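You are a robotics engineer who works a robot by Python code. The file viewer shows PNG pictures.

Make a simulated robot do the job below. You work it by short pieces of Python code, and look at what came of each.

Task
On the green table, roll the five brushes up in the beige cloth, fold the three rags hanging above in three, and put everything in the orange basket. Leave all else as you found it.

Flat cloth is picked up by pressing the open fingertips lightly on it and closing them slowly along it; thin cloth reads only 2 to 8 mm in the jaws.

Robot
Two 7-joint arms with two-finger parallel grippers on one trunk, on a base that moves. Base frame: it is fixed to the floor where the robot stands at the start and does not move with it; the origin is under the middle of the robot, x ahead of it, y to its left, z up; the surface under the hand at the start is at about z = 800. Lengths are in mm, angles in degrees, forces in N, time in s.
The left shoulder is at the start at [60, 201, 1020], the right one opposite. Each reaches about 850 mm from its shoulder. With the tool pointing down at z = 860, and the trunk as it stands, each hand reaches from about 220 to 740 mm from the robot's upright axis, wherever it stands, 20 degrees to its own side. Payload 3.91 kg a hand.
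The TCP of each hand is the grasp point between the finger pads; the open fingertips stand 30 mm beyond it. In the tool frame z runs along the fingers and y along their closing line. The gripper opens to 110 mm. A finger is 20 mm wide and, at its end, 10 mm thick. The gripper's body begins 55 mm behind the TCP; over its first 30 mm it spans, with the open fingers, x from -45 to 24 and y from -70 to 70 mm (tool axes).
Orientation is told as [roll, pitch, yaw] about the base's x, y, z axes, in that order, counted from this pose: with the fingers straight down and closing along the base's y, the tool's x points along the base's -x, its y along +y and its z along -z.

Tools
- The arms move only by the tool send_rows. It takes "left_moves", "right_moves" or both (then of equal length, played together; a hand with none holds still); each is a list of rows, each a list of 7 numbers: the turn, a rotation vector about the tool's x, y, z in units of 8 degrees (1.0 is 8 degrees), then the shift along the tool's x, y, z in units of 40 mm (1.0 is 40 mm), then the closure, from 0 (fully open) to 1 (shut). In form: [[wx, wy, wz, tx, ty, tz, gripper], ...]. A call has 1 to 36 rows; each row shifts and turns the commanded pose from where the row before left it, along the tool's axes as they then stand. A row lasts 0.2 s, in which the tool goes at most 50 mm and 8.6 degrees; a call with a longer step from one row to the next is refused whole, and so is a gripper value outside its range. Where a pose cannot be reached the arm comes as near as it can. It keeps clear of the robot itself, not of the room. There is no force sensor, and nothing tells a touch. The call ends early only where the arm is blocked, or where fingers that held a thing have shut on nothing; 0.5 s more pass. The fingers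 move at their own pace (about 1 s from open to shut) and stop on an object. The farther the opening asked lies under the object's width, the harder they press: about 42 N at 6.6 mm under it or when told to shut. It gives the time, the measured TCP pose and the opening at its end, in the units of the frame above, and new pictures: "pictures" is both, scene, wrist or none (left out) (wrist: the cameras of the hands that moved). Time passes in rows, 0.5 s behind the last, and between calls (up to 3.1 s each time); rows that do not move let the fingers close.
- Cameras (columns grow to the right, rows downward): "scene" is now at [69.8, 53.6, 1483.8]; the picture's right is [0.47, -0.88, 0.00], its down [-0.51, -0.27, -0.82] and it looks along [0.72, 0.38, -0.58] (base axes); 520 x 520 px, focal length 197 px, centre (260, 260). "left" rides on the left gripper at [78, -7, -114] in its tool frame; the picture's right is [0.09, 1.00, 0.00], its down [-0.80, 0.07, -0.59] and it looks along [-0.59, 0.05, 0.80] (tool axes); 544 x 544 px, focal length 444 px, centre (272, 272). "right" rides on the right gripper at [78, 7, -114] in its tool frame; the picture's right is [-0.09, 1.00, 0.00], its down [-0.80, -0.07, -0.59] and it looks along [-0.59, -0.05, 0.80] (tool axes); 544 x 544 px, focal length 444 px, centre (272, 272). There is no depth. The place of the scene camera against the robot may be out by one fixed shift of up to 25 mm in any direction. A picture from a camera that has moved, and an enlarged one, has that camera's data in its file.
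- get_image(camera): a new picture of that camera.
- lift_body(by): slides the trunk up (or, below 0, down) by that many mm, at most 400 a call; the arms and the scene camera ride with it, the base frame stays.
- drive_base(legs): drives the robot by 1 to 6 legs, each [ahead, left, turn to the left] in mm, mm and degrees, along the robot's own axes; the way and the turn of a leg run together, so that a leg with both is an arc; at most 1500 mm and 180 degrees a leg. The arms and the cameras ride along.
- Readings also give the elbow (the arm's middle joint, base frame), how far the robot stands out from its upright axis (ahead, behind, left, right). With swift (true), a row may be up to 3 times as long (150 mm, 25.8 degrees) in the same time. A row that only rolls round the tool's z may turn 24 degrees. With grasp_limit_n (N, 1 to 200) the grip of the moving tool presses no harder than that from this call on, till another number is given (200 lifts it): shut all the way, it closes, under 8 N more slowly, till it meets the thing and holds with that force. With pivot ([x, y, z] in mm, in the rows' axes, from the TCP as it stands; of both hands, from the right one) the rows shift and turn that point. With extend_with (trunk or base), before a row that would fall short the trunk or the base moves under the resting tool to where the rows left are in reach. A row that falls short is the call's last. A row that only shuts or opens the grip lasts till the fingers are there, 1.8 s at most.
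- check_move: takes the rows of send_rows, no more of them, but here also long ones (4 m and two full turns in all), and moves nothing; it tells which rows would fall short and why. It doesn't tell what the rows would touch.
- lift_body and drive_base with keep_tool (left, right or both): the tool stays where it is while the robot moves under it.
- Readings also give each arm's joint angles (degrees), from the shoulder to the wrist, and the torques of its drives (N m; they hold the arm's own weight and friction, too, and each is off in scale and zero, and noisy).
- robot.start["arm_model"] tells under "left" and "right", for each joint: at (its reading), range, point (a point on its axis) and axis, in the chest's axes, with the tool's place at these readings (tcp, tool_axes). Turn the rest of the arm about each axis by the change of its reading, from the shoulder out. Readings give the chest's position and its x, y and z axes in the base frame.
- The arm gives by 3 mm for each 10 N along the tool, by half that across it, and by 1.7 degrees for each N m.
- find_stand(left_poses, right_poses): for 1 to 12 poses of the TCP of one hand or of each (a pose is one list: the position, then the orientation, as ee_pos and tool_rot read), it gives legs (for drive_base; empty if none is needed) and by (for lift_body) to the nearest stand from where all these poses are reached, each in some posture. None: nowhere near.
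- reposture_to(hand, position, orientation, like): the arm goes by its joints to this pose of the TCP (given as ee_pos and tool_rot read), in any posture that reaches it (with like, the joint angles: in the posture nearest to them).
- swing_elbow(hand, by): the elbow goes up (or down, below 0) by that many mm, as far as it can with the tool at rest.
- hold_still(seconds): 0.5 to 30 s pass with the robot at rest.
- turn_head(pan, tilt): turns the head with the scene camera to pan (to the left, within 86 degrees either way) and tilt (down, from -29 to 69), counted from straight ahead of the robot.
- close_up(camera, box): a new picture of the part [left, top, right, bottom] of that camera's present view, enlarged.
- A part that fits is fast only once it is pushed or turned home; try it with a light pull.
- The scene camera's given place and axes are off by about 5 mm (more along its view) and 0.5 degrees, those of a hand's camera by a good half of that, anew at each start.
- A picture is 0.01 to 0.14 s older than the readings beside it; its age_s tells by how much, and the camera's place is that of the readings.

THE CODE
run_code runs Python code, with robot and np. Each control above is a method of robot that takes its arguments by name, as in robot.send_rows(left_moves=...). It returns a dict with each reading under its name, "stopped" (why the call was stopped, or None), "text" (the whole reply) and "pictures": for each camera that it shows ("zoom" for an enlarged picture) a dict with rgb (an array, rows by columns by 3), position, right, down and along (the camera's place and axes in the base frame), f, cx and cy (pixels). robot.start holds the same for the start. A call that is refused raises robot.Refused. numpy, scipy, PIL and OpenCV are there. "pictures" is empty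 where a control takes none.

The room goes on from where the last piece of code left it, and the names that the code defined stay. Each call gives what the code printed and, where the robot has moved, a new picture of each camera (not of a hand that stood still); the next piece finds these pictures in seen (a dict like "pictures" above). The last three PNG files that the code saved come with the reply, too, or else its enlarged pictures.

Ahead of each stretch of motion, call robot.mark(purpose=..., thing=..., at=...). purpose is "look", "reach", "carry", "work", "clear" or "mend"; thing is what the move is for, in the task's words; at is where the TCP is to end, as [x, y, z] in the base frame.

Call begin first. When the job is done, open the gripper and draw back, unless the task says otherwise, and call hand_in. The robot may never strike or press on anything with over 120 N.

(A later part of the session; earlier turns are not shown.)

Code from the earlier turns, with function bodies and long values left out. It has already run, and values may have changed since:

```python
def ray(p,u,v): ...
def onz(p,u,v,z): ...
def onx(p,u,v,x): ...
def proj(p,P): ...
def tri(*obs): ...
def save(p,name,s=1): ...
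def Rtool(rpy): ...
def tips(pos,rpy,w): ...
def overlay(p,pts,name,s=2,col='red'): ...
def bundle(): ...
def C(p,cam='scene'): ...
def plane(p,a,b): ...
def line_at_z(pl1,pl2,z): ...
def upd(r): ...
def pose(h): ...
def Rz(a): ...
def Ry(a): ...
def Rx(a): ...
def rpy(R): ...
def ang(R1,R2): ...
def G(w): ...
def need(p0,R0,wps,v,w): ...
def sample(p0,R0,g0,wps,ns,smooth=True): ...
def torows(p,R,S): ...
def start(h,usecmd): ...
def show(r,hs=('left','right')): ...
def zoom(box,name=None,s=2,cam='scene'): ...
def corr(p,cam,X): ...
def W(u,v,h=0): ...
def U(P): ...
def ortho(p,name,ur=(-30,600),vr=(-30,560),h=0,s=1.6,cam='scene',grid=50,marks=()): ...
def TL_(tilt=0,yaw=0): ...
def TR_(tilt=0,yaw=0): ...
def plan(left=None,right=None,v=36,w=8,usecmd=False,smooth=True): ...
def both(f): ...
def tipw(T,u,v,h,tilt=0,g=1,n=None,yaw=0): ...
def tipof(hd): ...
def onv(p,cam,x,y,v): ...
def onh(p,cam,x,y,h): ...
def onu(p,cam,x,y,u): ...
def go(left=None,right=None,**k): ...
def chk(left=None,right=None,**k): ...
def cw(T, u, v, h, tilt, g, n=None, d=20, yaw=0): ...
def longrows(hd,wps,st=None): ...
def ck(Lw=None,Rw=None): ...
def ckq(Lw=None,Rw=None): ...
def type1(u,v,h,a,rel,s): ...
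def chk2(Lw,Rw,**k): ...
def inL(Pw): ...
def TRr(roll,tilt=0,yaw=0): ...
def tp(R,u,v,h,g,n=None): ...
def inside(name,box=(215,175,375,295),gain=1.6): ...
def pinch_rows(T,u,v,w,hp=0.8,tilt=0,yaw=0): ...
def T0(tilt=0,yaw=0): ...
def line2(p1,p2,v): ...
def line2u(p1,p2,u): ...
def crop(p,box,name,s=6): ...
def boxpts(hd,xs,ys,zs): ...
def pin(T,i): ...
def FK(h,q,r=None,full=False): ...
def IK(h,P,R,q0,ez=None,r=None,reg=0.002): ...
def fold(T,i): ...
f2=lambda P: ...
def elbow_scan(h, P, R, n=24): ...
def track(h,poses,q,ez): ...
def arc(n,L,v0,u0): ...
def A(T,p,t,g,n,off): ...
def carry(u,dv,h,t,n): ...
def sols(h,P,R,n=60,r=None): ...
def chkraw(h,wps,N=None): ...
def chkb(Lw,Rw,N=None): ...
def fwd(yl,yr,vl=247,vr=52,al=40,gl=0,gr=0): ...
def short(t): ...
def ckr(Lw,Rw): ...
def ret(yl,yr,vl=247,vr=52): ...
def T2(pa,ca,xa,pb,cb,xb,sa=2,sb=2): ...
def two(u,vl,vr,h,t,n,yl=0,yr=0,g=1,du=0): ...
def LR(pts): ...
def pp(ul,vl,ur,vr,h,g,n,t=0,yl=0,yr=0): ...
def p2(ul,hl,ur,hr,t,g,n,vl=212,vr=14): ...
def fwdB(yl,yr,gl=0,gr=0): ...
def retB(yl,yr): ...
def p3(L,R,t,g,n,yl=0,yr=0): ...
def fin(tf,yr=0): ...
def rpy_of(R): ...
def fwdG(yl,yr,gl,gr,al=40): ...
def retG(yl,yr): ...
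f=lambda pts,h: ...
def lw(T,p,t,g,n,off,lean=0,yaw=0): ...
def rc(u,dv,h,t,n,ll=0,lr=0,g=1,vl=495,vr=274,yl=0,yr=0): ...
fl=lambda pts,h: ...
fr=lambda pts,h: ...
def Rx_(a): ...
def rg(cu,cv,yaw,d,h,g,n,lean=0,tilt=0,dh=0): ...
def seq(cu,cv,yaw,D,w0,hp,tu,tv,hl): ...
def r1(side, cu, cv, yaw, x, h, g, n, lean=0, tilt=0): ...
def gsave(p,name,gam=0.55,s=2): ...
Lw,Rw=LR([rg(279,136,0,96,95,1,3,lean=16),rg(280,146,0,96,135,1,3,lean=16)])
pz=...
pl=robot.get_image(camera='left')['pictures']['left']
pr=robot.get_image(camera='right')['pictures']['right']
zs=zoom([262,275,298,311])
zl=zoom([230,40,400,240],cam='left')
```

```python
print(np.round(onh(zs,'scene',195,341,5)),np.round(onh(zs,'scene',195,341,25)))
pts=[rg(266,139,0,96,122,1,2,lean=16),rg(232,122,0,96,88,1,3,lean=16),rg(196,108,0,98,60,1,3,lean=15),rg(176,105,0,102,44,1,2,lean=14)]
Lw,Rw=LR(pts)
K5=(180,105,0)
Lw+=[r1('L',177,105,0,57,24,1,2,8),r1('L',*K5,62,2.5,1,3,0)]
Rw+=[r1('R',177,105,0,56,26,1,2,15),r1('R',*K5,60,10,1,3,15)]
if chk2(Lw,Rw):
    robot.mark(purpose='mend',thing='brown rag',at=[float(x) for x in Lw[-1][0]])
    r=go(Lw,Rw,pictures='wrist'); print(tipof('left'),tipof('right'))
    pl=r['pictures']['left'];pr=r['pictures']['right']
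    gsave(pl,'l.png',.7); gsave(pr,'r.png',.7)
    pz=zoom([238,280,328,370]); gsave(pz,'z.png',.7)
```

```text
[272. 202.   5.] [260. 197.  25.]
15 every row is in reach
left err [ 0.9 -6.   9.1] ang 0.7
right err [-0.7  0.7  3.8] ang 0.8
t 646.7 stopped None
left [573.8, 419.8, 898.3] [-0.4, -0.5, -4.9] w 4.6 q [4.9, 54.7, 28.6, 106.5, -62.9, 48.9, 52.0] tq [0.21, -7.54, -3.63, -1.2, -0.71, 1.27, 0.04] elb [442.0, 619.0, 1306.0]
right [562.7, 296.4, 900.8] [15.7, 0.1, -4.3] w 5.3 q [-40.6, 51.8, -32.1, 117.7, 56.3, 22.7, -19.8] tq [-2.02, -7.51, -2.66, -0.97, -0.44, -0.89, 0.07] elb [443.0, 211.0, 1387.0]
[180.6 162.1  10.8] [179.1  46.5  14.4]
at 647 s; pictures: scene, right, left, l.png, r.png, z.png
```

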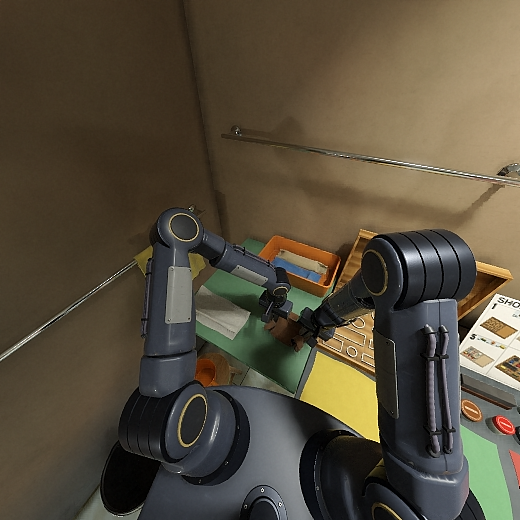

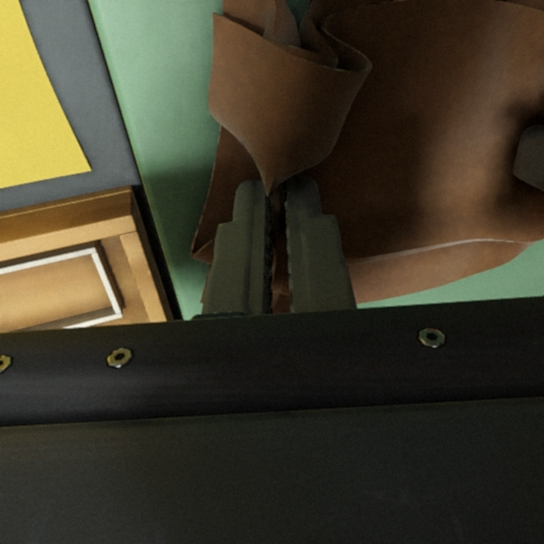

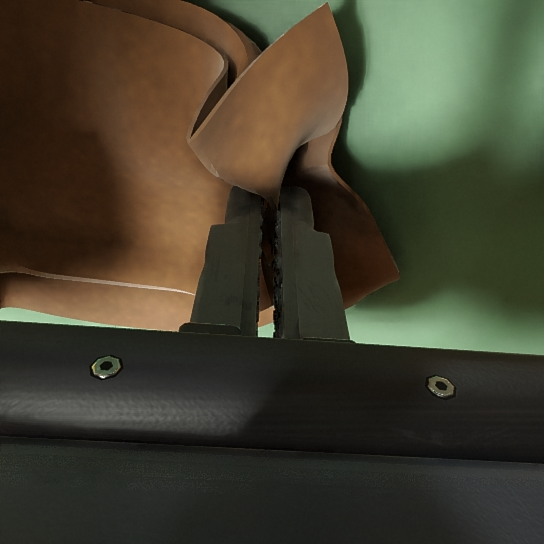

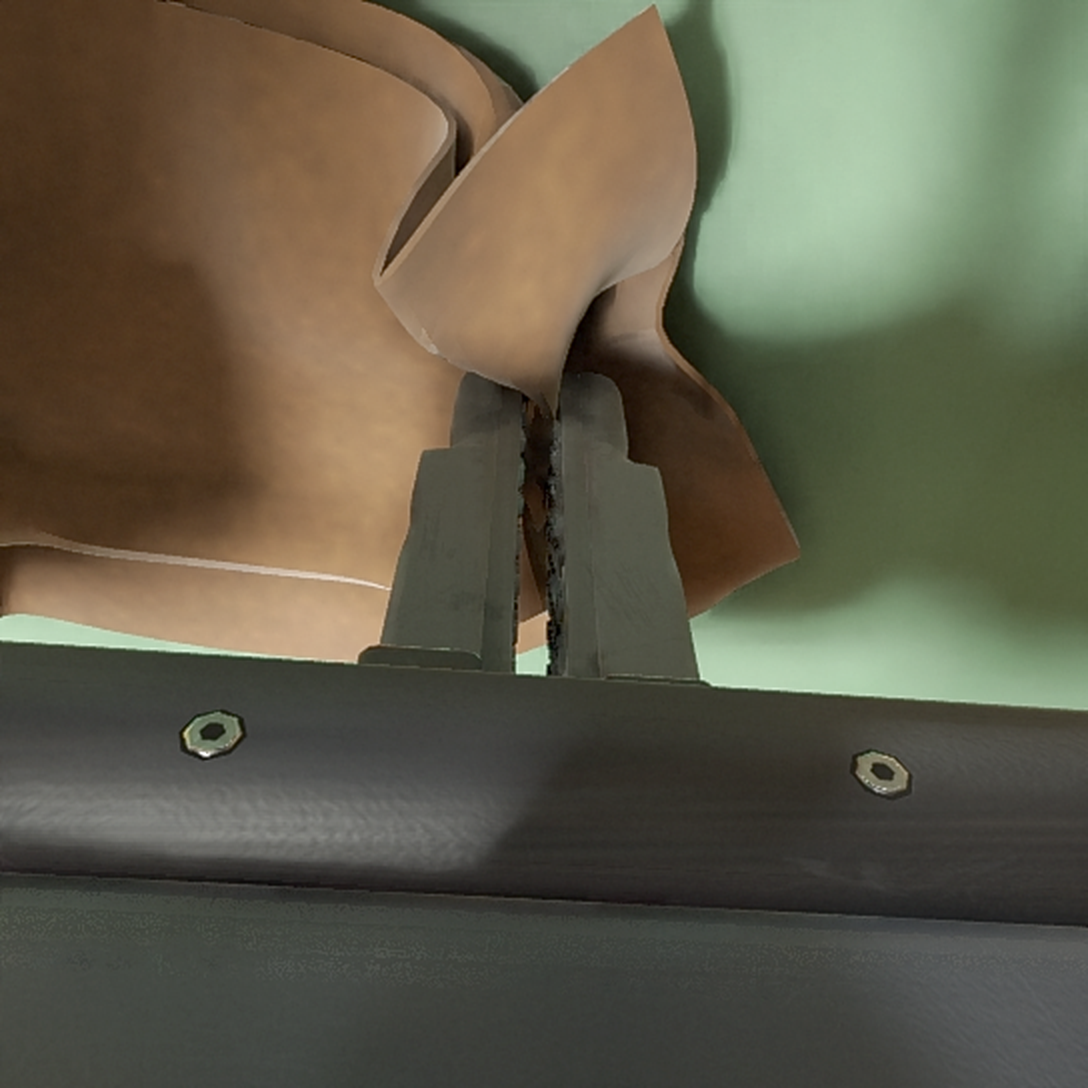

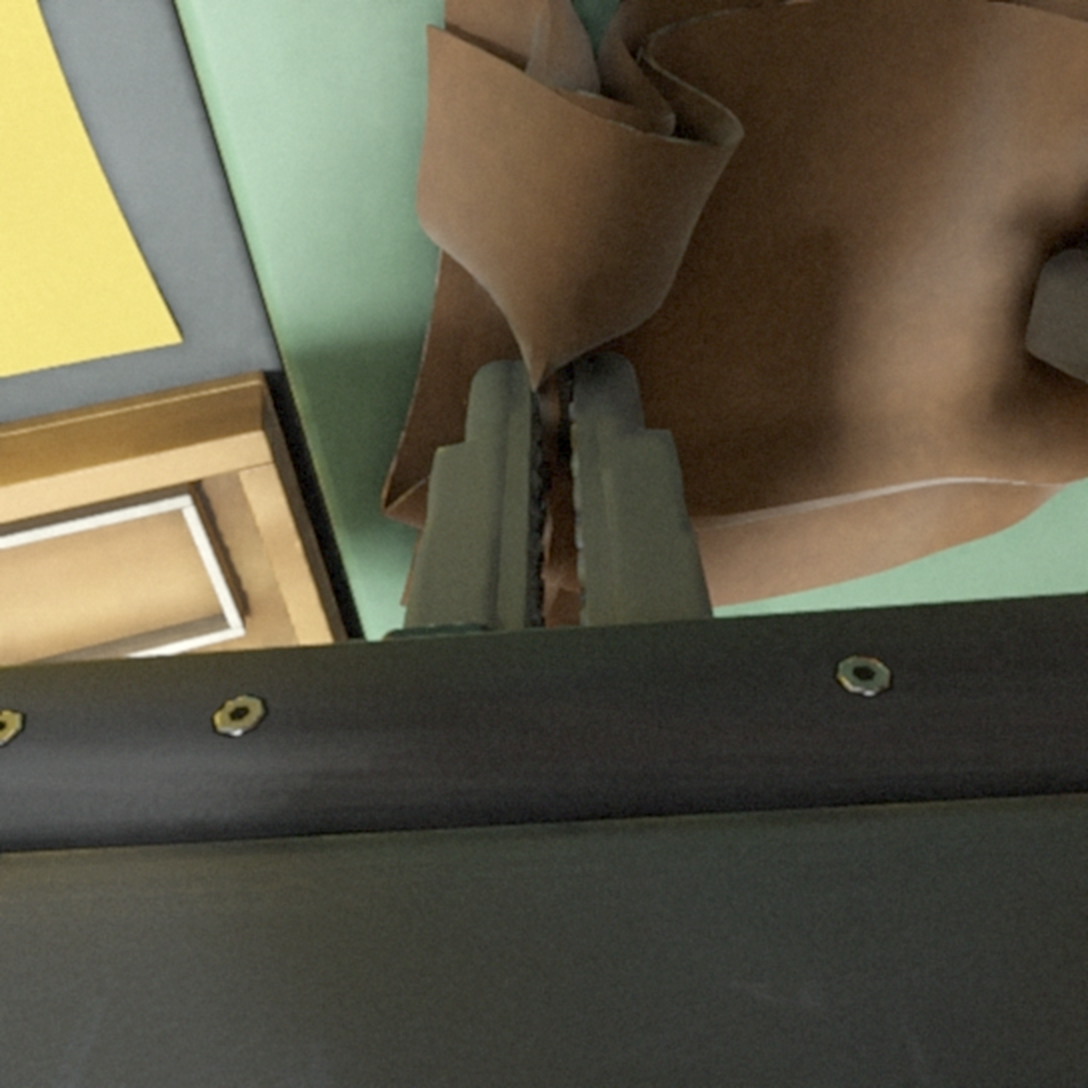

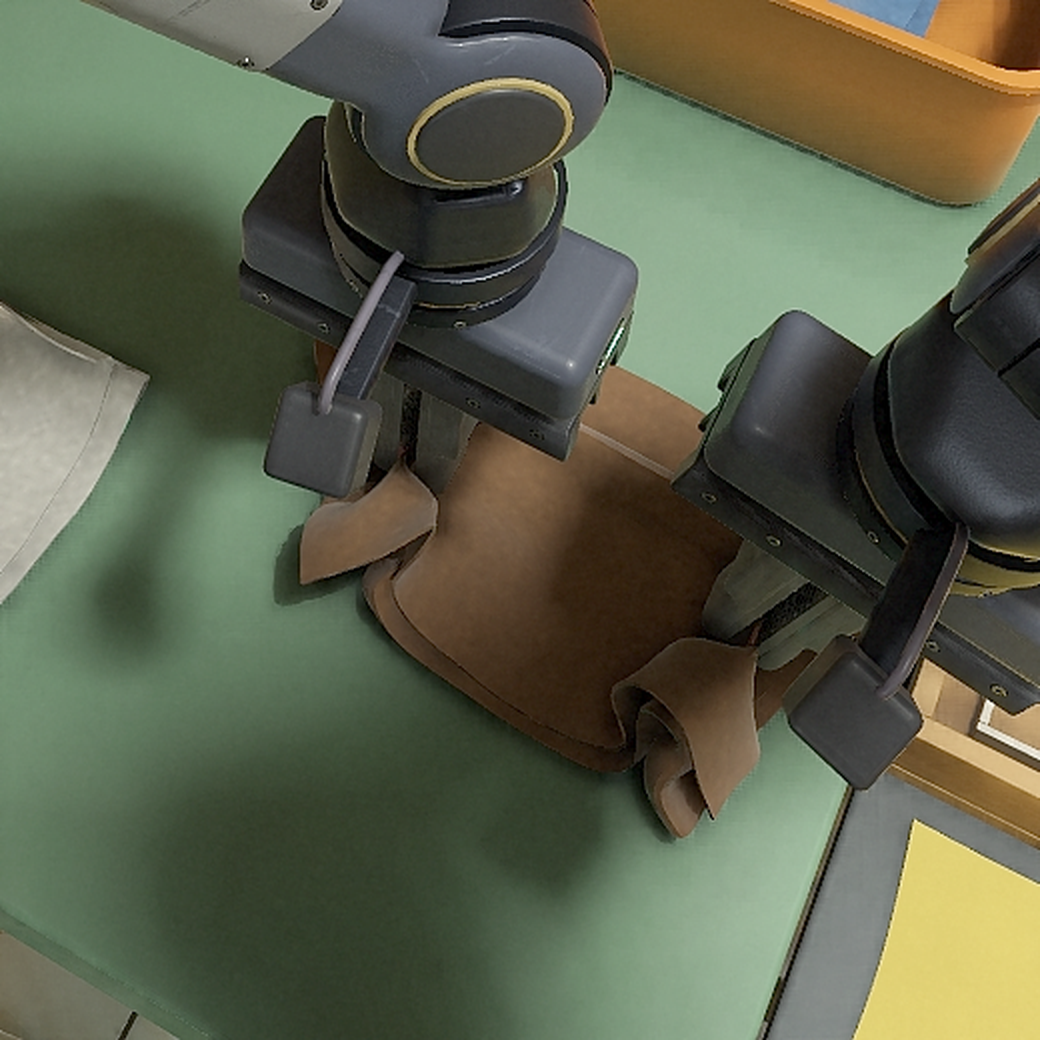

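```python
Lw=[r1('L',*K5,58,12,1,2,0),r1('L',*K5,63,9,G(16),2,0),r1('L',*K5,74,5,G(36),2,0),r1('L',*K5,82,4,G(52),2,0),r1('L',*K5,82,4,G(52),1,0)]
Rw=[r1('R',*K5,58,20,1,2,15),r1('R',*K5,58,20,1,2,15),r1('R',*K5,58,20,1,2,15),r1('R',*K5,58,20,1,2,15),r1('R',*K5,58,20,1,1,15)]
if chk2(Lw,Rw):
    r=go(Lw,Rw,pictures='wrist'); print(tipof('left'),tipof('right'))
    pl=r['pictures']['left'];pr=r['pictures']['right']
    gsave(pl,'l.png',.6); gsave(pr,'r.png',.6)
    pz=zoom([238,280,328,370]); gsave(pz,'z.png',.7)
```

```text
9 every row is in reach
left err [ 0.1 -1.8  2.1] ang 0.5
right err [0.2 0.4 0.4] ang 0.2
t 649.5 stopped None
left [574.6, 443.9, 892.8] [-0.4, -0.2, -4.8] w 52.2 q [7.8, 53.6, 27.7, 106.9, -62.8, 47.9, 48.8] tq [-3.26, -11.78, 1.94, -2.37, -0.4, 0.34, -0.05] elb [434.0, 632.0, 1306.0]
right [563.8, 298.1, 907.4] [14.9, -0.1, -4.4] w 4.8 q [-43.3, 51.4, -34.2, 117.7, 54.7, 24.0, -17.0] tq [-3.8, -11.34, -1.3, -2.97, -0.03, 0.02, 0.03] elb [433.0, 217.0, 1391.0]
[179.3 186.2   5.3] [180.2  47.9  20.9]
at 650 s; pictures: scene, right, left, l.png, r.png, z.png
```

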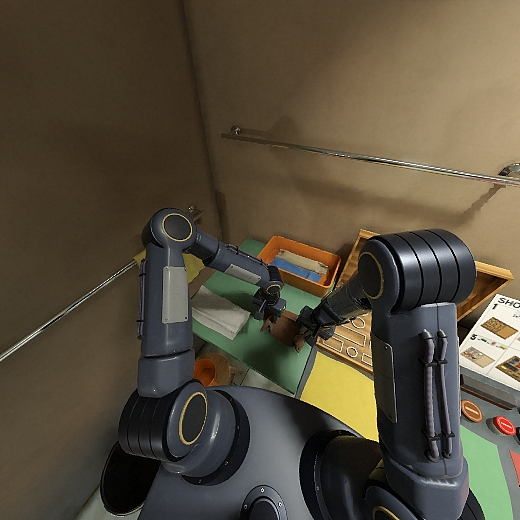

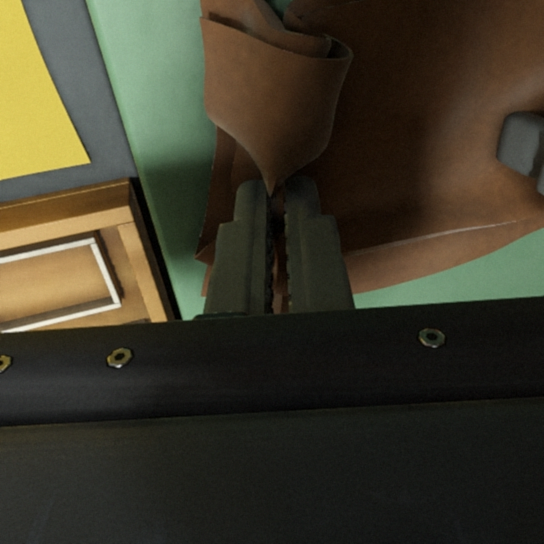

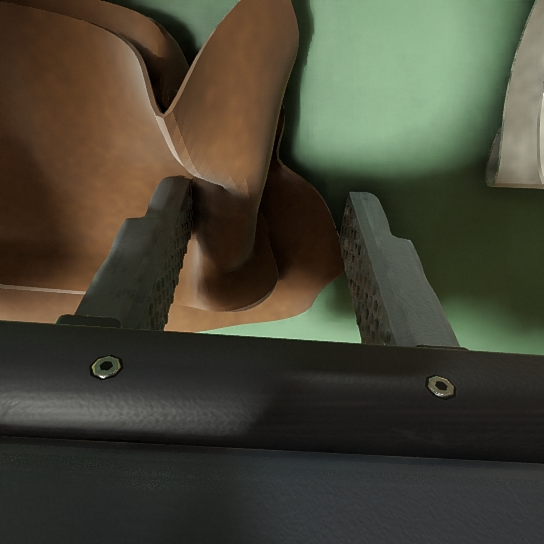

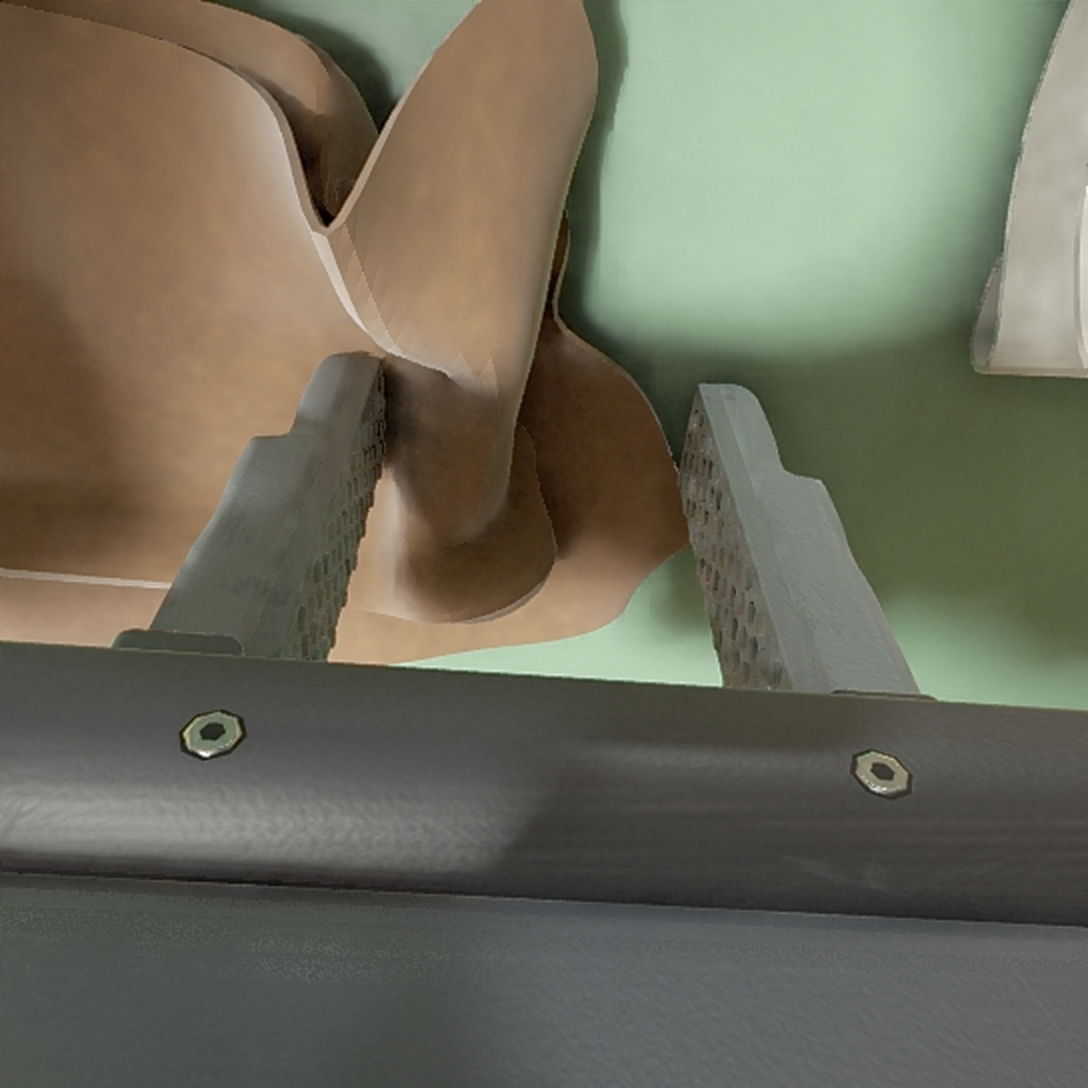

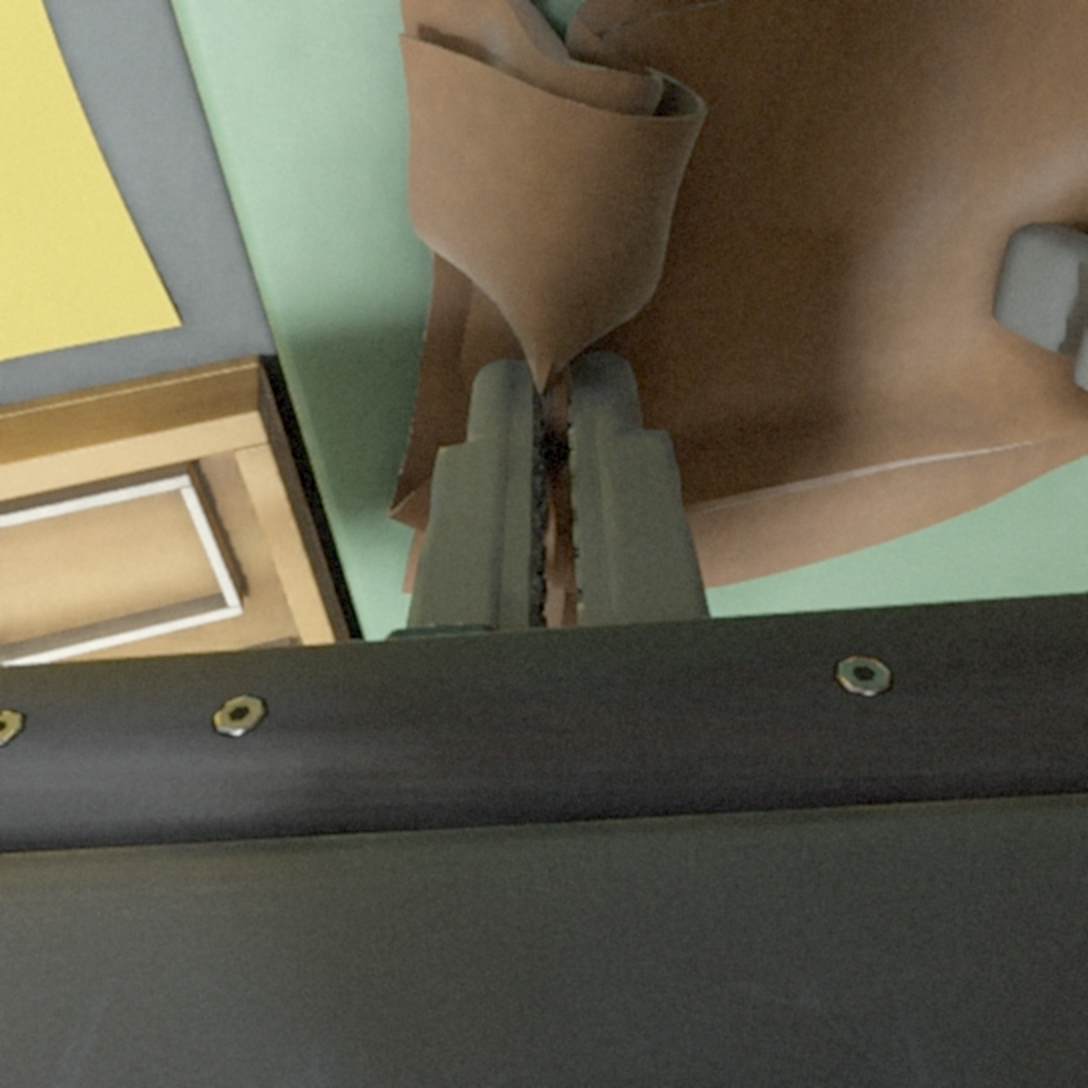

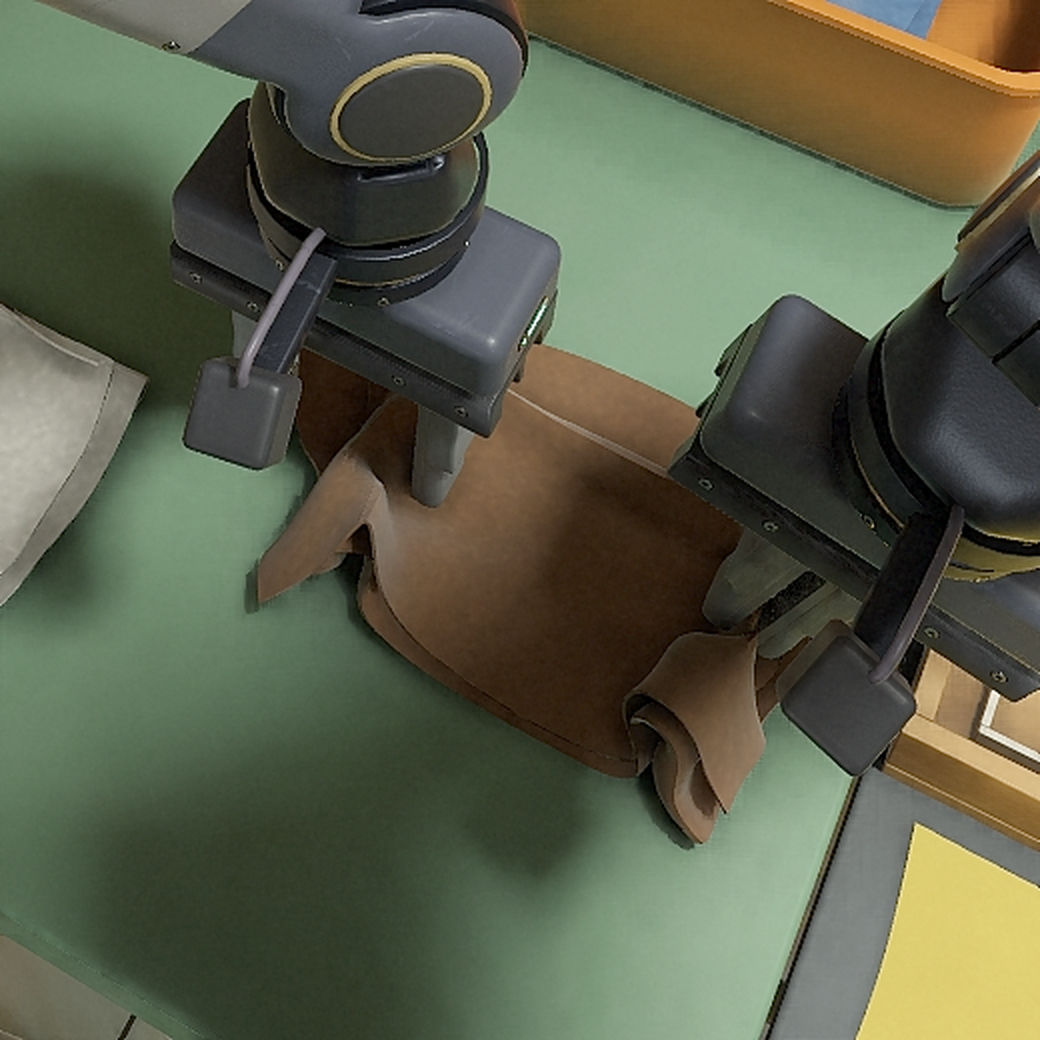

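```python
print('arch apex near',T2(pl,'left',(327,229),pz,'scene',(368,523)))
print('near corner',np.round(onh(pz,'scene',258/2,602/2,6)))
print('far corner layer2/3',fl([(522,425),(540,500),(555,555),(520,602),(460,622),(400,595)],8))
print('arch outer edge',fl([(597,80),(560,220),(520,400),(510,490)],14))
print('bottom end',fl([(568,220),(557,315),(620,370),(680,470),(688,548),(625,612),(400,662)],2))
print('near fold',fl([(210,2),(320,45),(378,130)],5))
zl=zoom([150,130,370,340],cam='left'); gsave(zl,'zl.png',.5)
zs=zoom([254,305,288,339]); gsave(zs,'z.png',.6)
```

```text
arch apex near (array([137.8, 159.3,  40.9]), [0.2, 0.2])
near corner [113. 184.   6.]
far corner layer2/3 [[179.0, 183.0], [194.0, 188.0], [206.0, 192.0], [218.0, 186.0], [225.0, 174.0], [219.0, 162.0]]
arch outer edge [[124.0, 189.0], [142.0, 186.0], [171.0, 183.0], [188.0, 182.0]]
bottom end [[146.0, 188.0], [161.0, 188.0], [170.0, 199.0], [189.0, 213.0], [207.0, 218.0], [224.0, 208.0], [243.0, 161.0]]
near fold [[121.0, 138.0], [125.0, 152.0], [135.0, 160.0]]
at 650 s; pictures: zl.png, z.png
```

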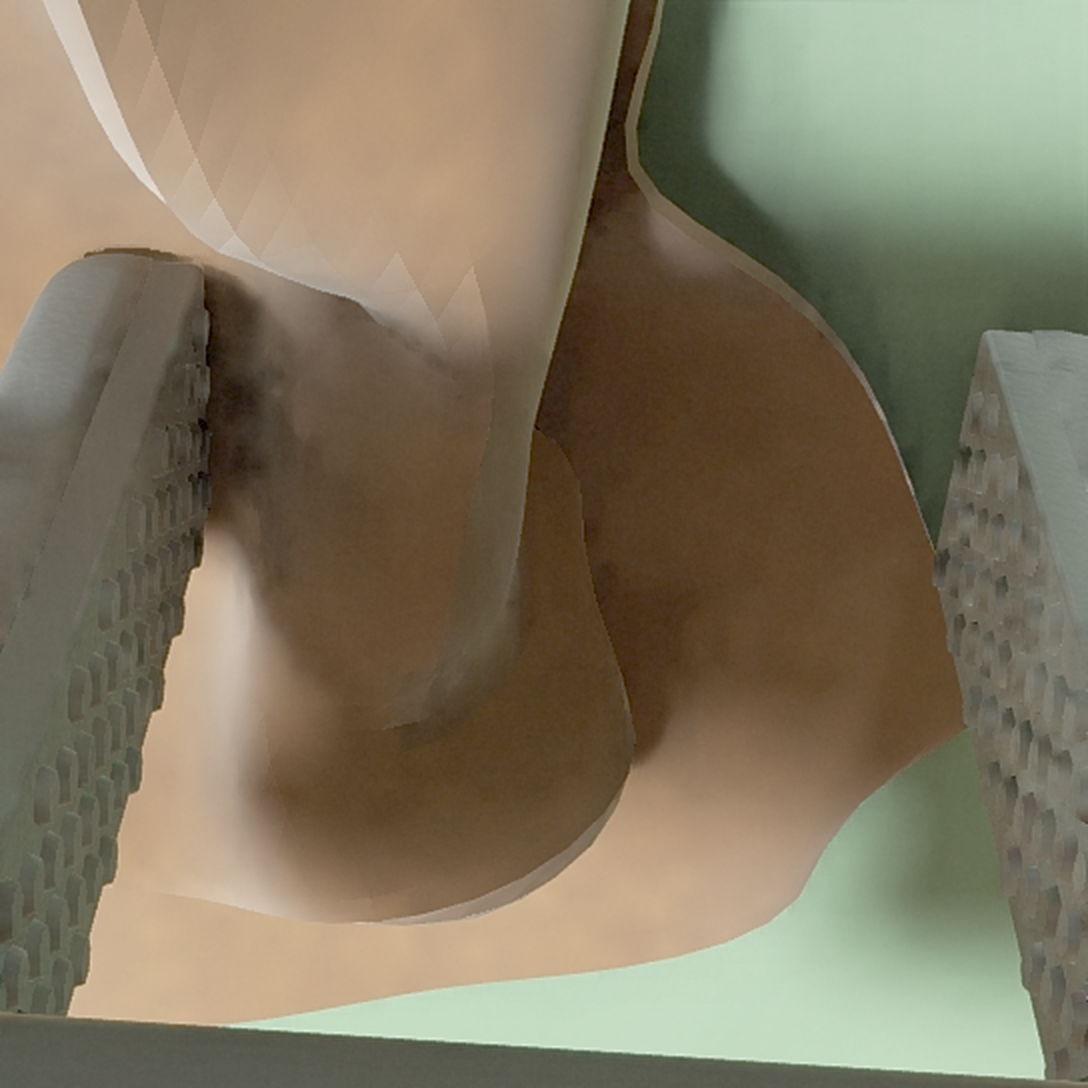

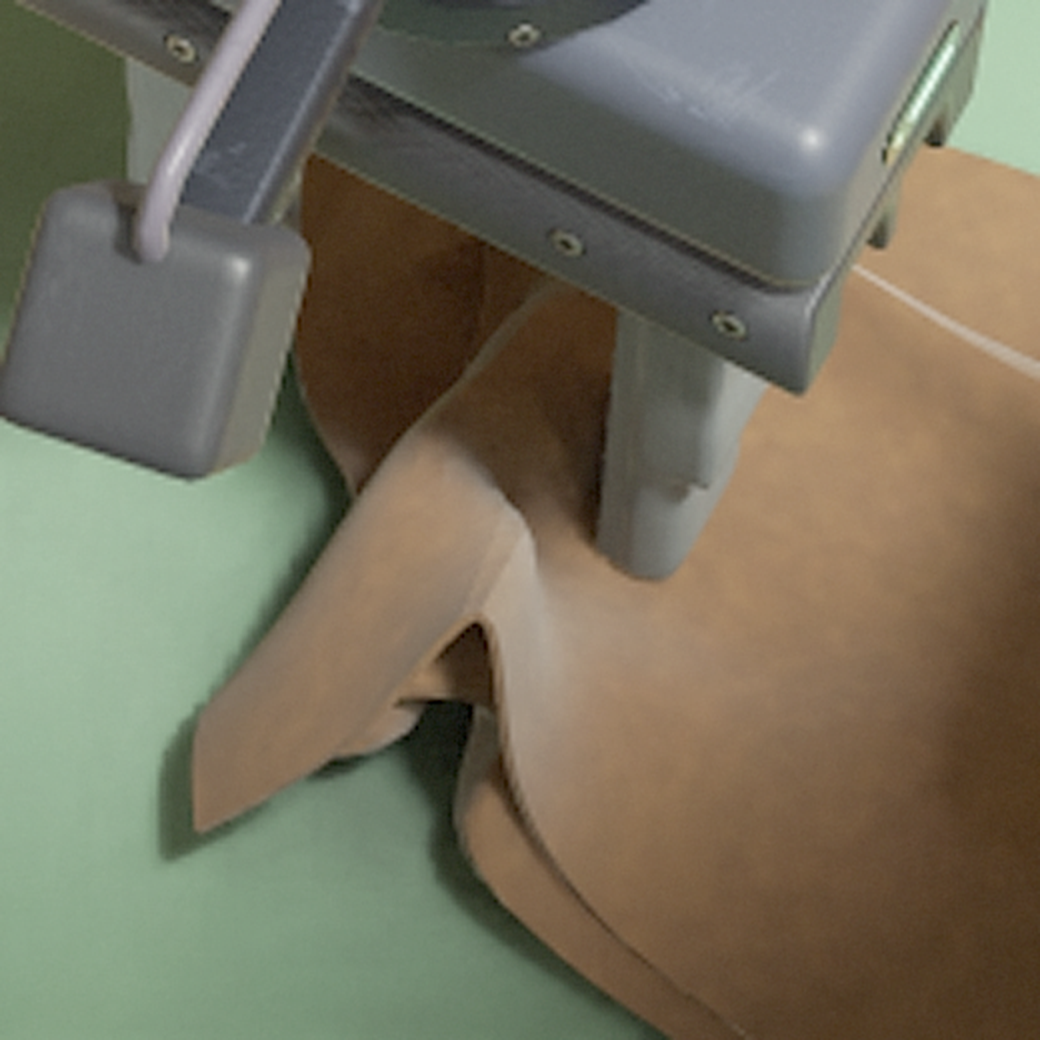

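```python
offL=np.array([1.0,-1.2,1.0])
g=G(56)
Lw=[lw(TL_,(179,190,48),0,G(54),3,offL,0,85),lw(TL_,(172,206,52),0,g,5,offL,0,0),lw(TL_,(171,198,28),0,g,2,offL),lw(TL_,(171,181,6),0,g,3,offL),lw(TL_,(171,181,2.5),0,g,1,offL)]
S,rows=plan(Lw,None,usecmd=True); print(short(robot.check_move(**rows)['text']),len(rows['left_moves']))
robot.mark(purpose='mend',thing='brown rag',at=[float(x) for x in Lw[-1][0]])
r=go(Lw,None,pictures='wrist'); print(tipof('left'))
pl=r['pictures']['left']; gsave(pl,'l.png',.6)
pz=zoom([238,280,328,370]); gsave(pz,'z.png',.7)
```

```text
every row is in reach 20
left err [ 0.1 -0.2  4.4] ang 0.2
t 653.8 stopped None
left [565.2, 440.3, 893.4] [0.1, 0.2, -94.5] w 54.7 q [16.6, 58.6, 40.8, 108.8, -73.3, 57.5, -33.7] tq [-4.73, -8.68, 2.68, -1.01, 0.2, -0.62, -0.06] elb [434.0, 668.0, 1267.0]
[170.2 182.1   5.9]
at 654 s; pictures: scene, left, l.png, z.png
```

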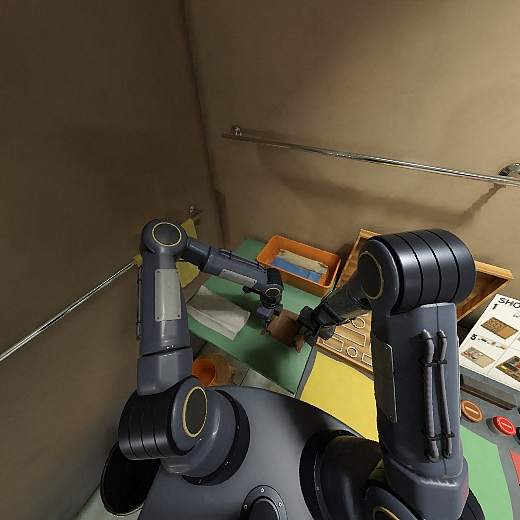

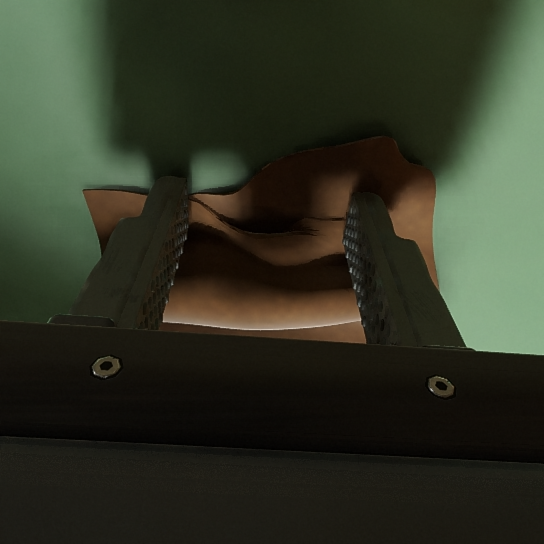

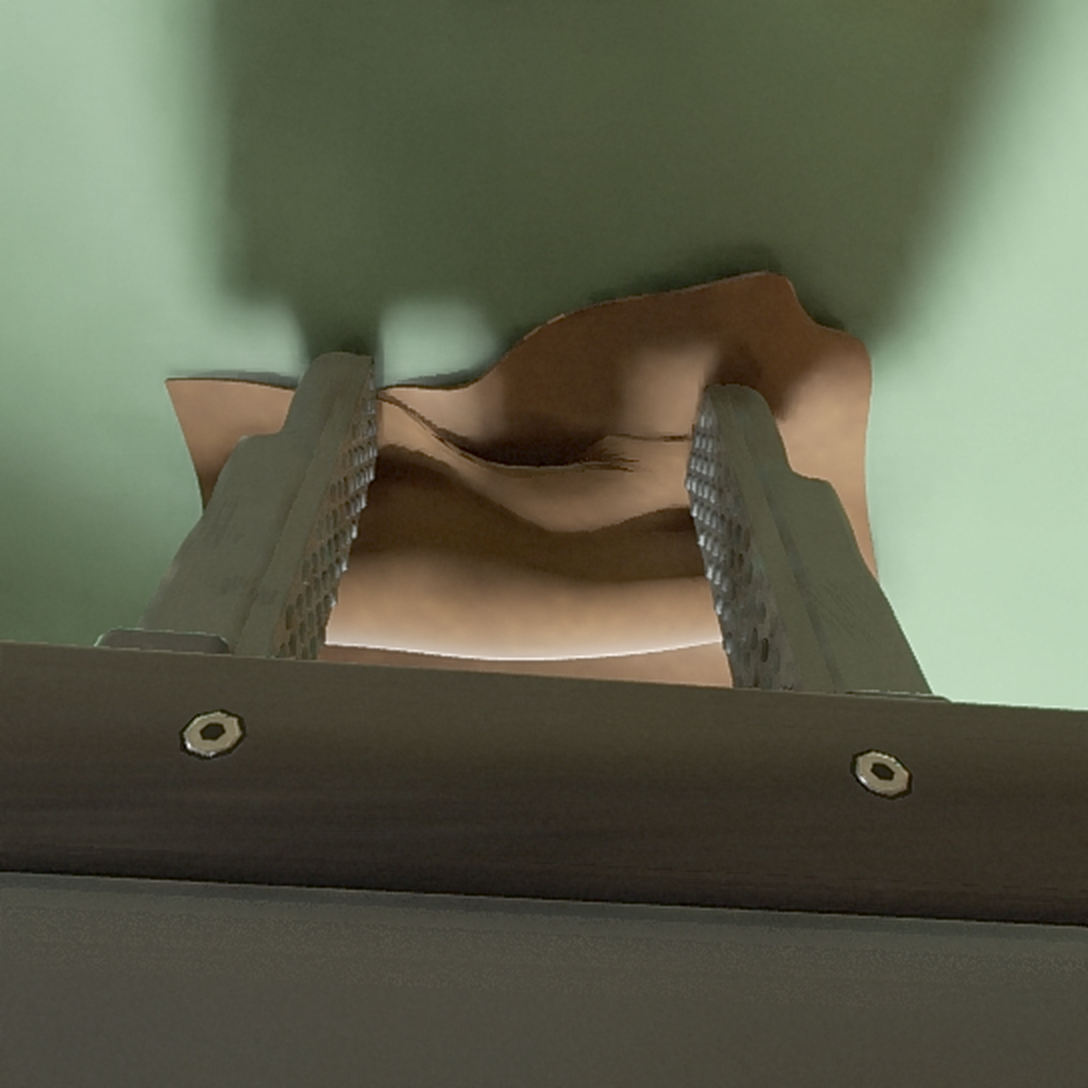

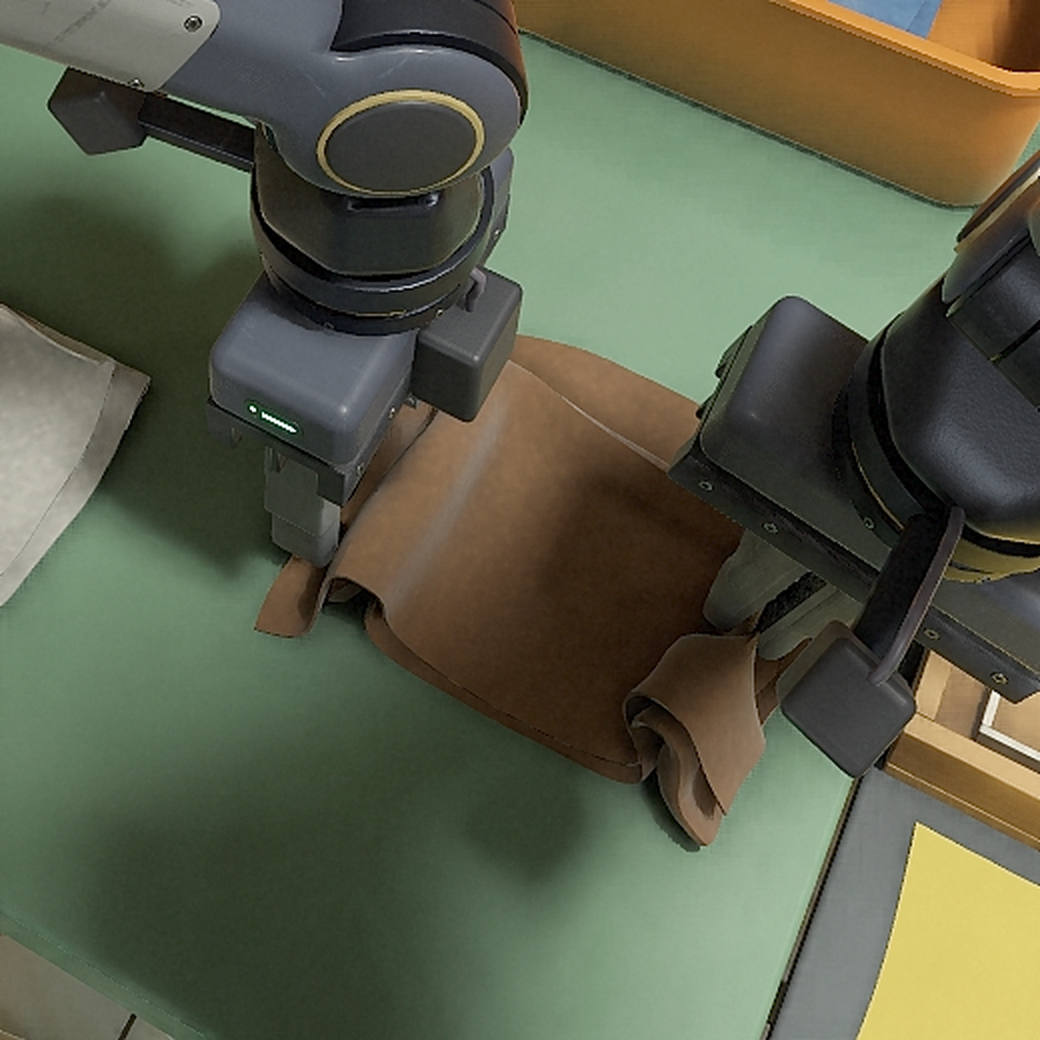

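```python
Lw=[lw(TL_,(171,221,3),0,g,6,offL)]
r=go(Lw,None,pictures='wrist'); print(tipof('left'))
pl=r['pictures']['left']; gsave(pl,'l.png',.6)
pz=zoom([238,280,328,370]); gsave(pz,'z.png',.7)
```

```text
left err [ 0.1 -2.5  3.5] ang 0.5
t 655.5 stopped None
left [568.4, 477.9, 893.0] [-0.3, -0.3, -94.4] w 55.0 q [21.9, 56.3, 40.5, 108.3, -71.7, 56.7, -40.7] tq [-2.44, -11.38, 1.27, -1.95, -0.66, 0.48, -0.14] elb [415.0, 689.0, 1270.0]
[170.2 219.6   5.5]
at 656 s; pictures: scene, left, l.png, z.png
```

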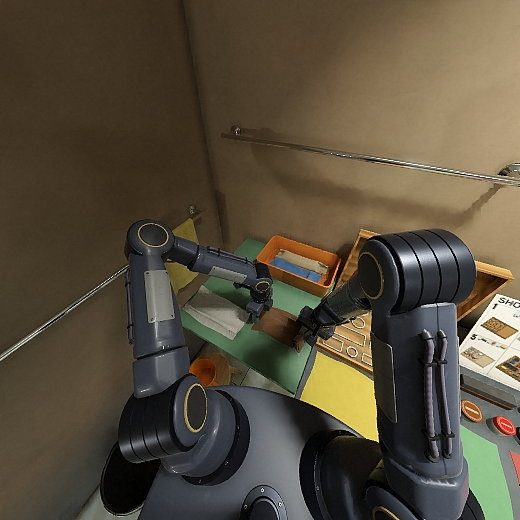

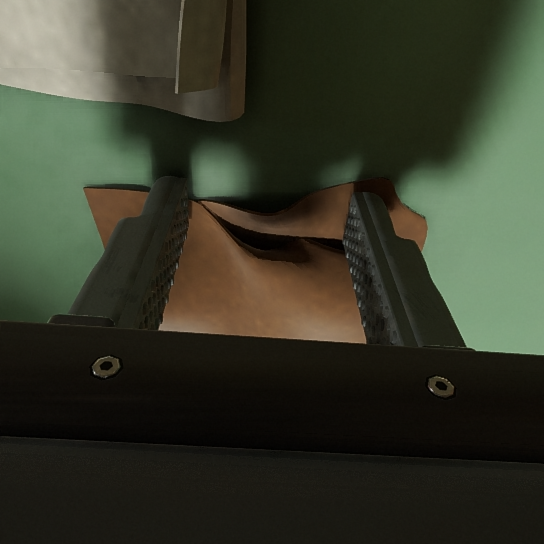

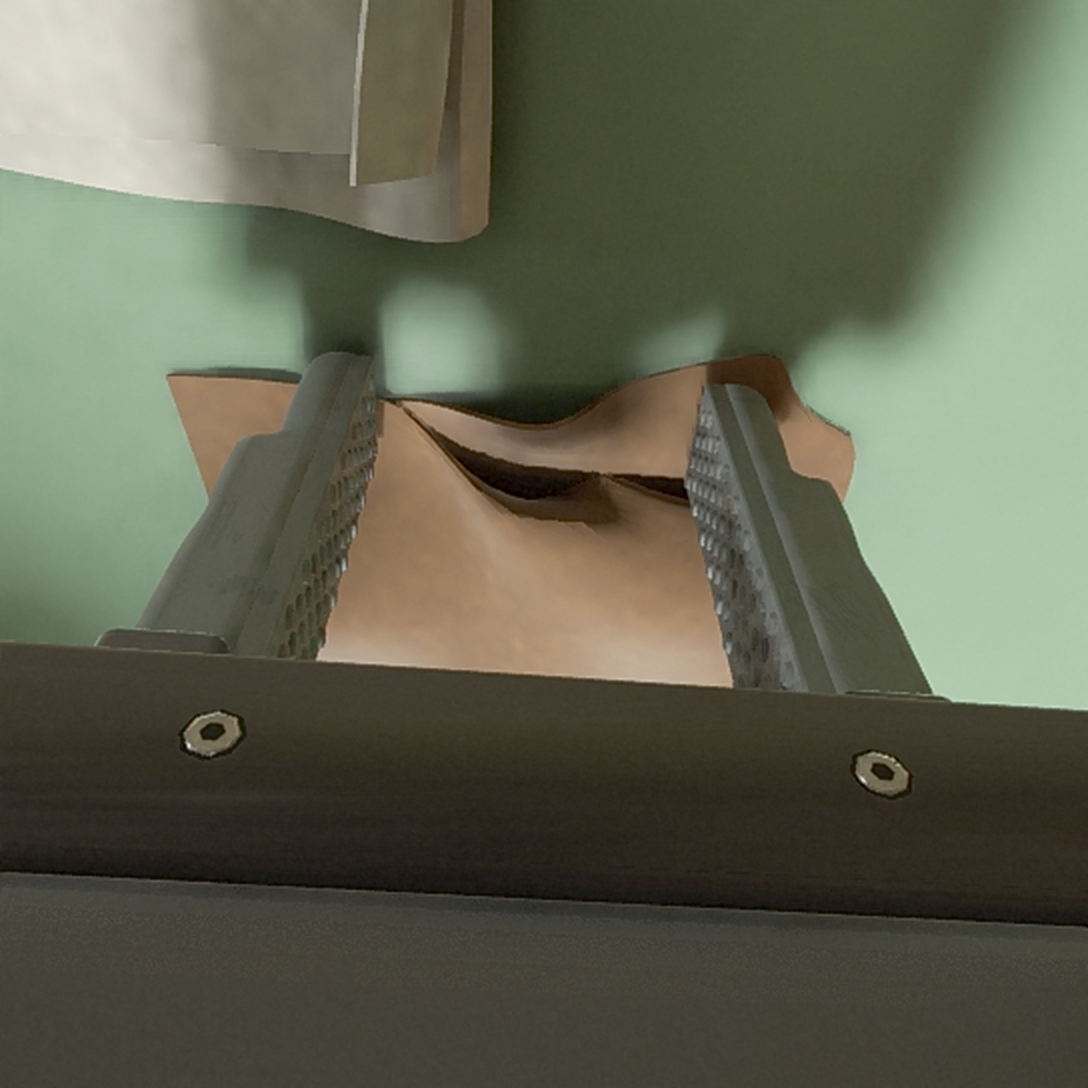

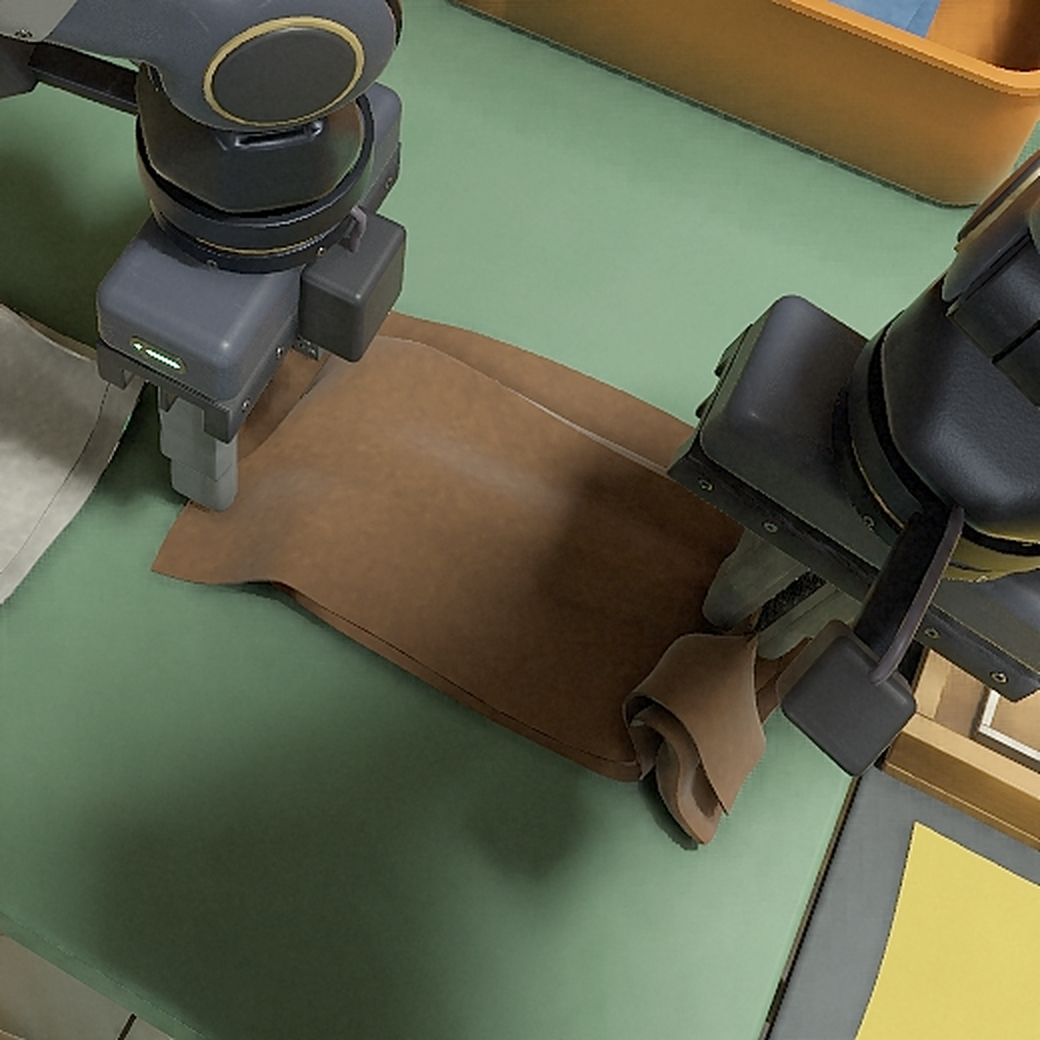

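```python
Lw=[lw(TL_,(171,228,3.5),0,G(60),2,offL),lw(TL_,(171,240,3.5),0,G(66),3,offL)]
Rw=[r1('R',*K5,50,17,1,2,5),r1('R',*K5,37,4,1,3,0)]
if chk2(Lw,Rw):
    r=go(Lw,Rw,pictures='wrist'); print(tipof('left'),tipof('right'))
    pl=r['pictures']['left'];pr=r['pictures']['right']
    gsave(pl,'l.png',.6); gsave(pr,'r.png',.6)
    pz=zoom([238,280,328,370]); gsave(pz,'z.png',.7)
```

```text
5 every row is in reach
left err [-0.4 -2.5  2.6] ang 0.2
right err [ 0.5 -1.1  9.8] ang 0.7
t 657.1 stopped None
left [569.4, 496.8, 892.6] [-0.1, -0.2, -94.5] w 65.8 q [24.8, 55.8, 41.1, 107.8, -72.1, 56.9, -43.6] tq [-2.92, -12.59, 2.32, -1.14, -0.49, 0.28, -0.14] elb [405.0, 700.0, 1268.0]
right [566.4, 325.2, 901.8] [-0.6, -0.3, -4.6] w 5.5 q [-61.2, 66.3, -47.8, 106.6, 43.3, 38.5, 8.2] tq [-1.51, -5.48, 1.3, -2.0, 0.66, -0.51, 0.02] elb [370.0, 317.0, 1350.0]
[169.8 238.6   5.1] [180.7  67.1  14.3]
at 658 s; pictures: scene, right, left, l.png, r.png, z.png
```

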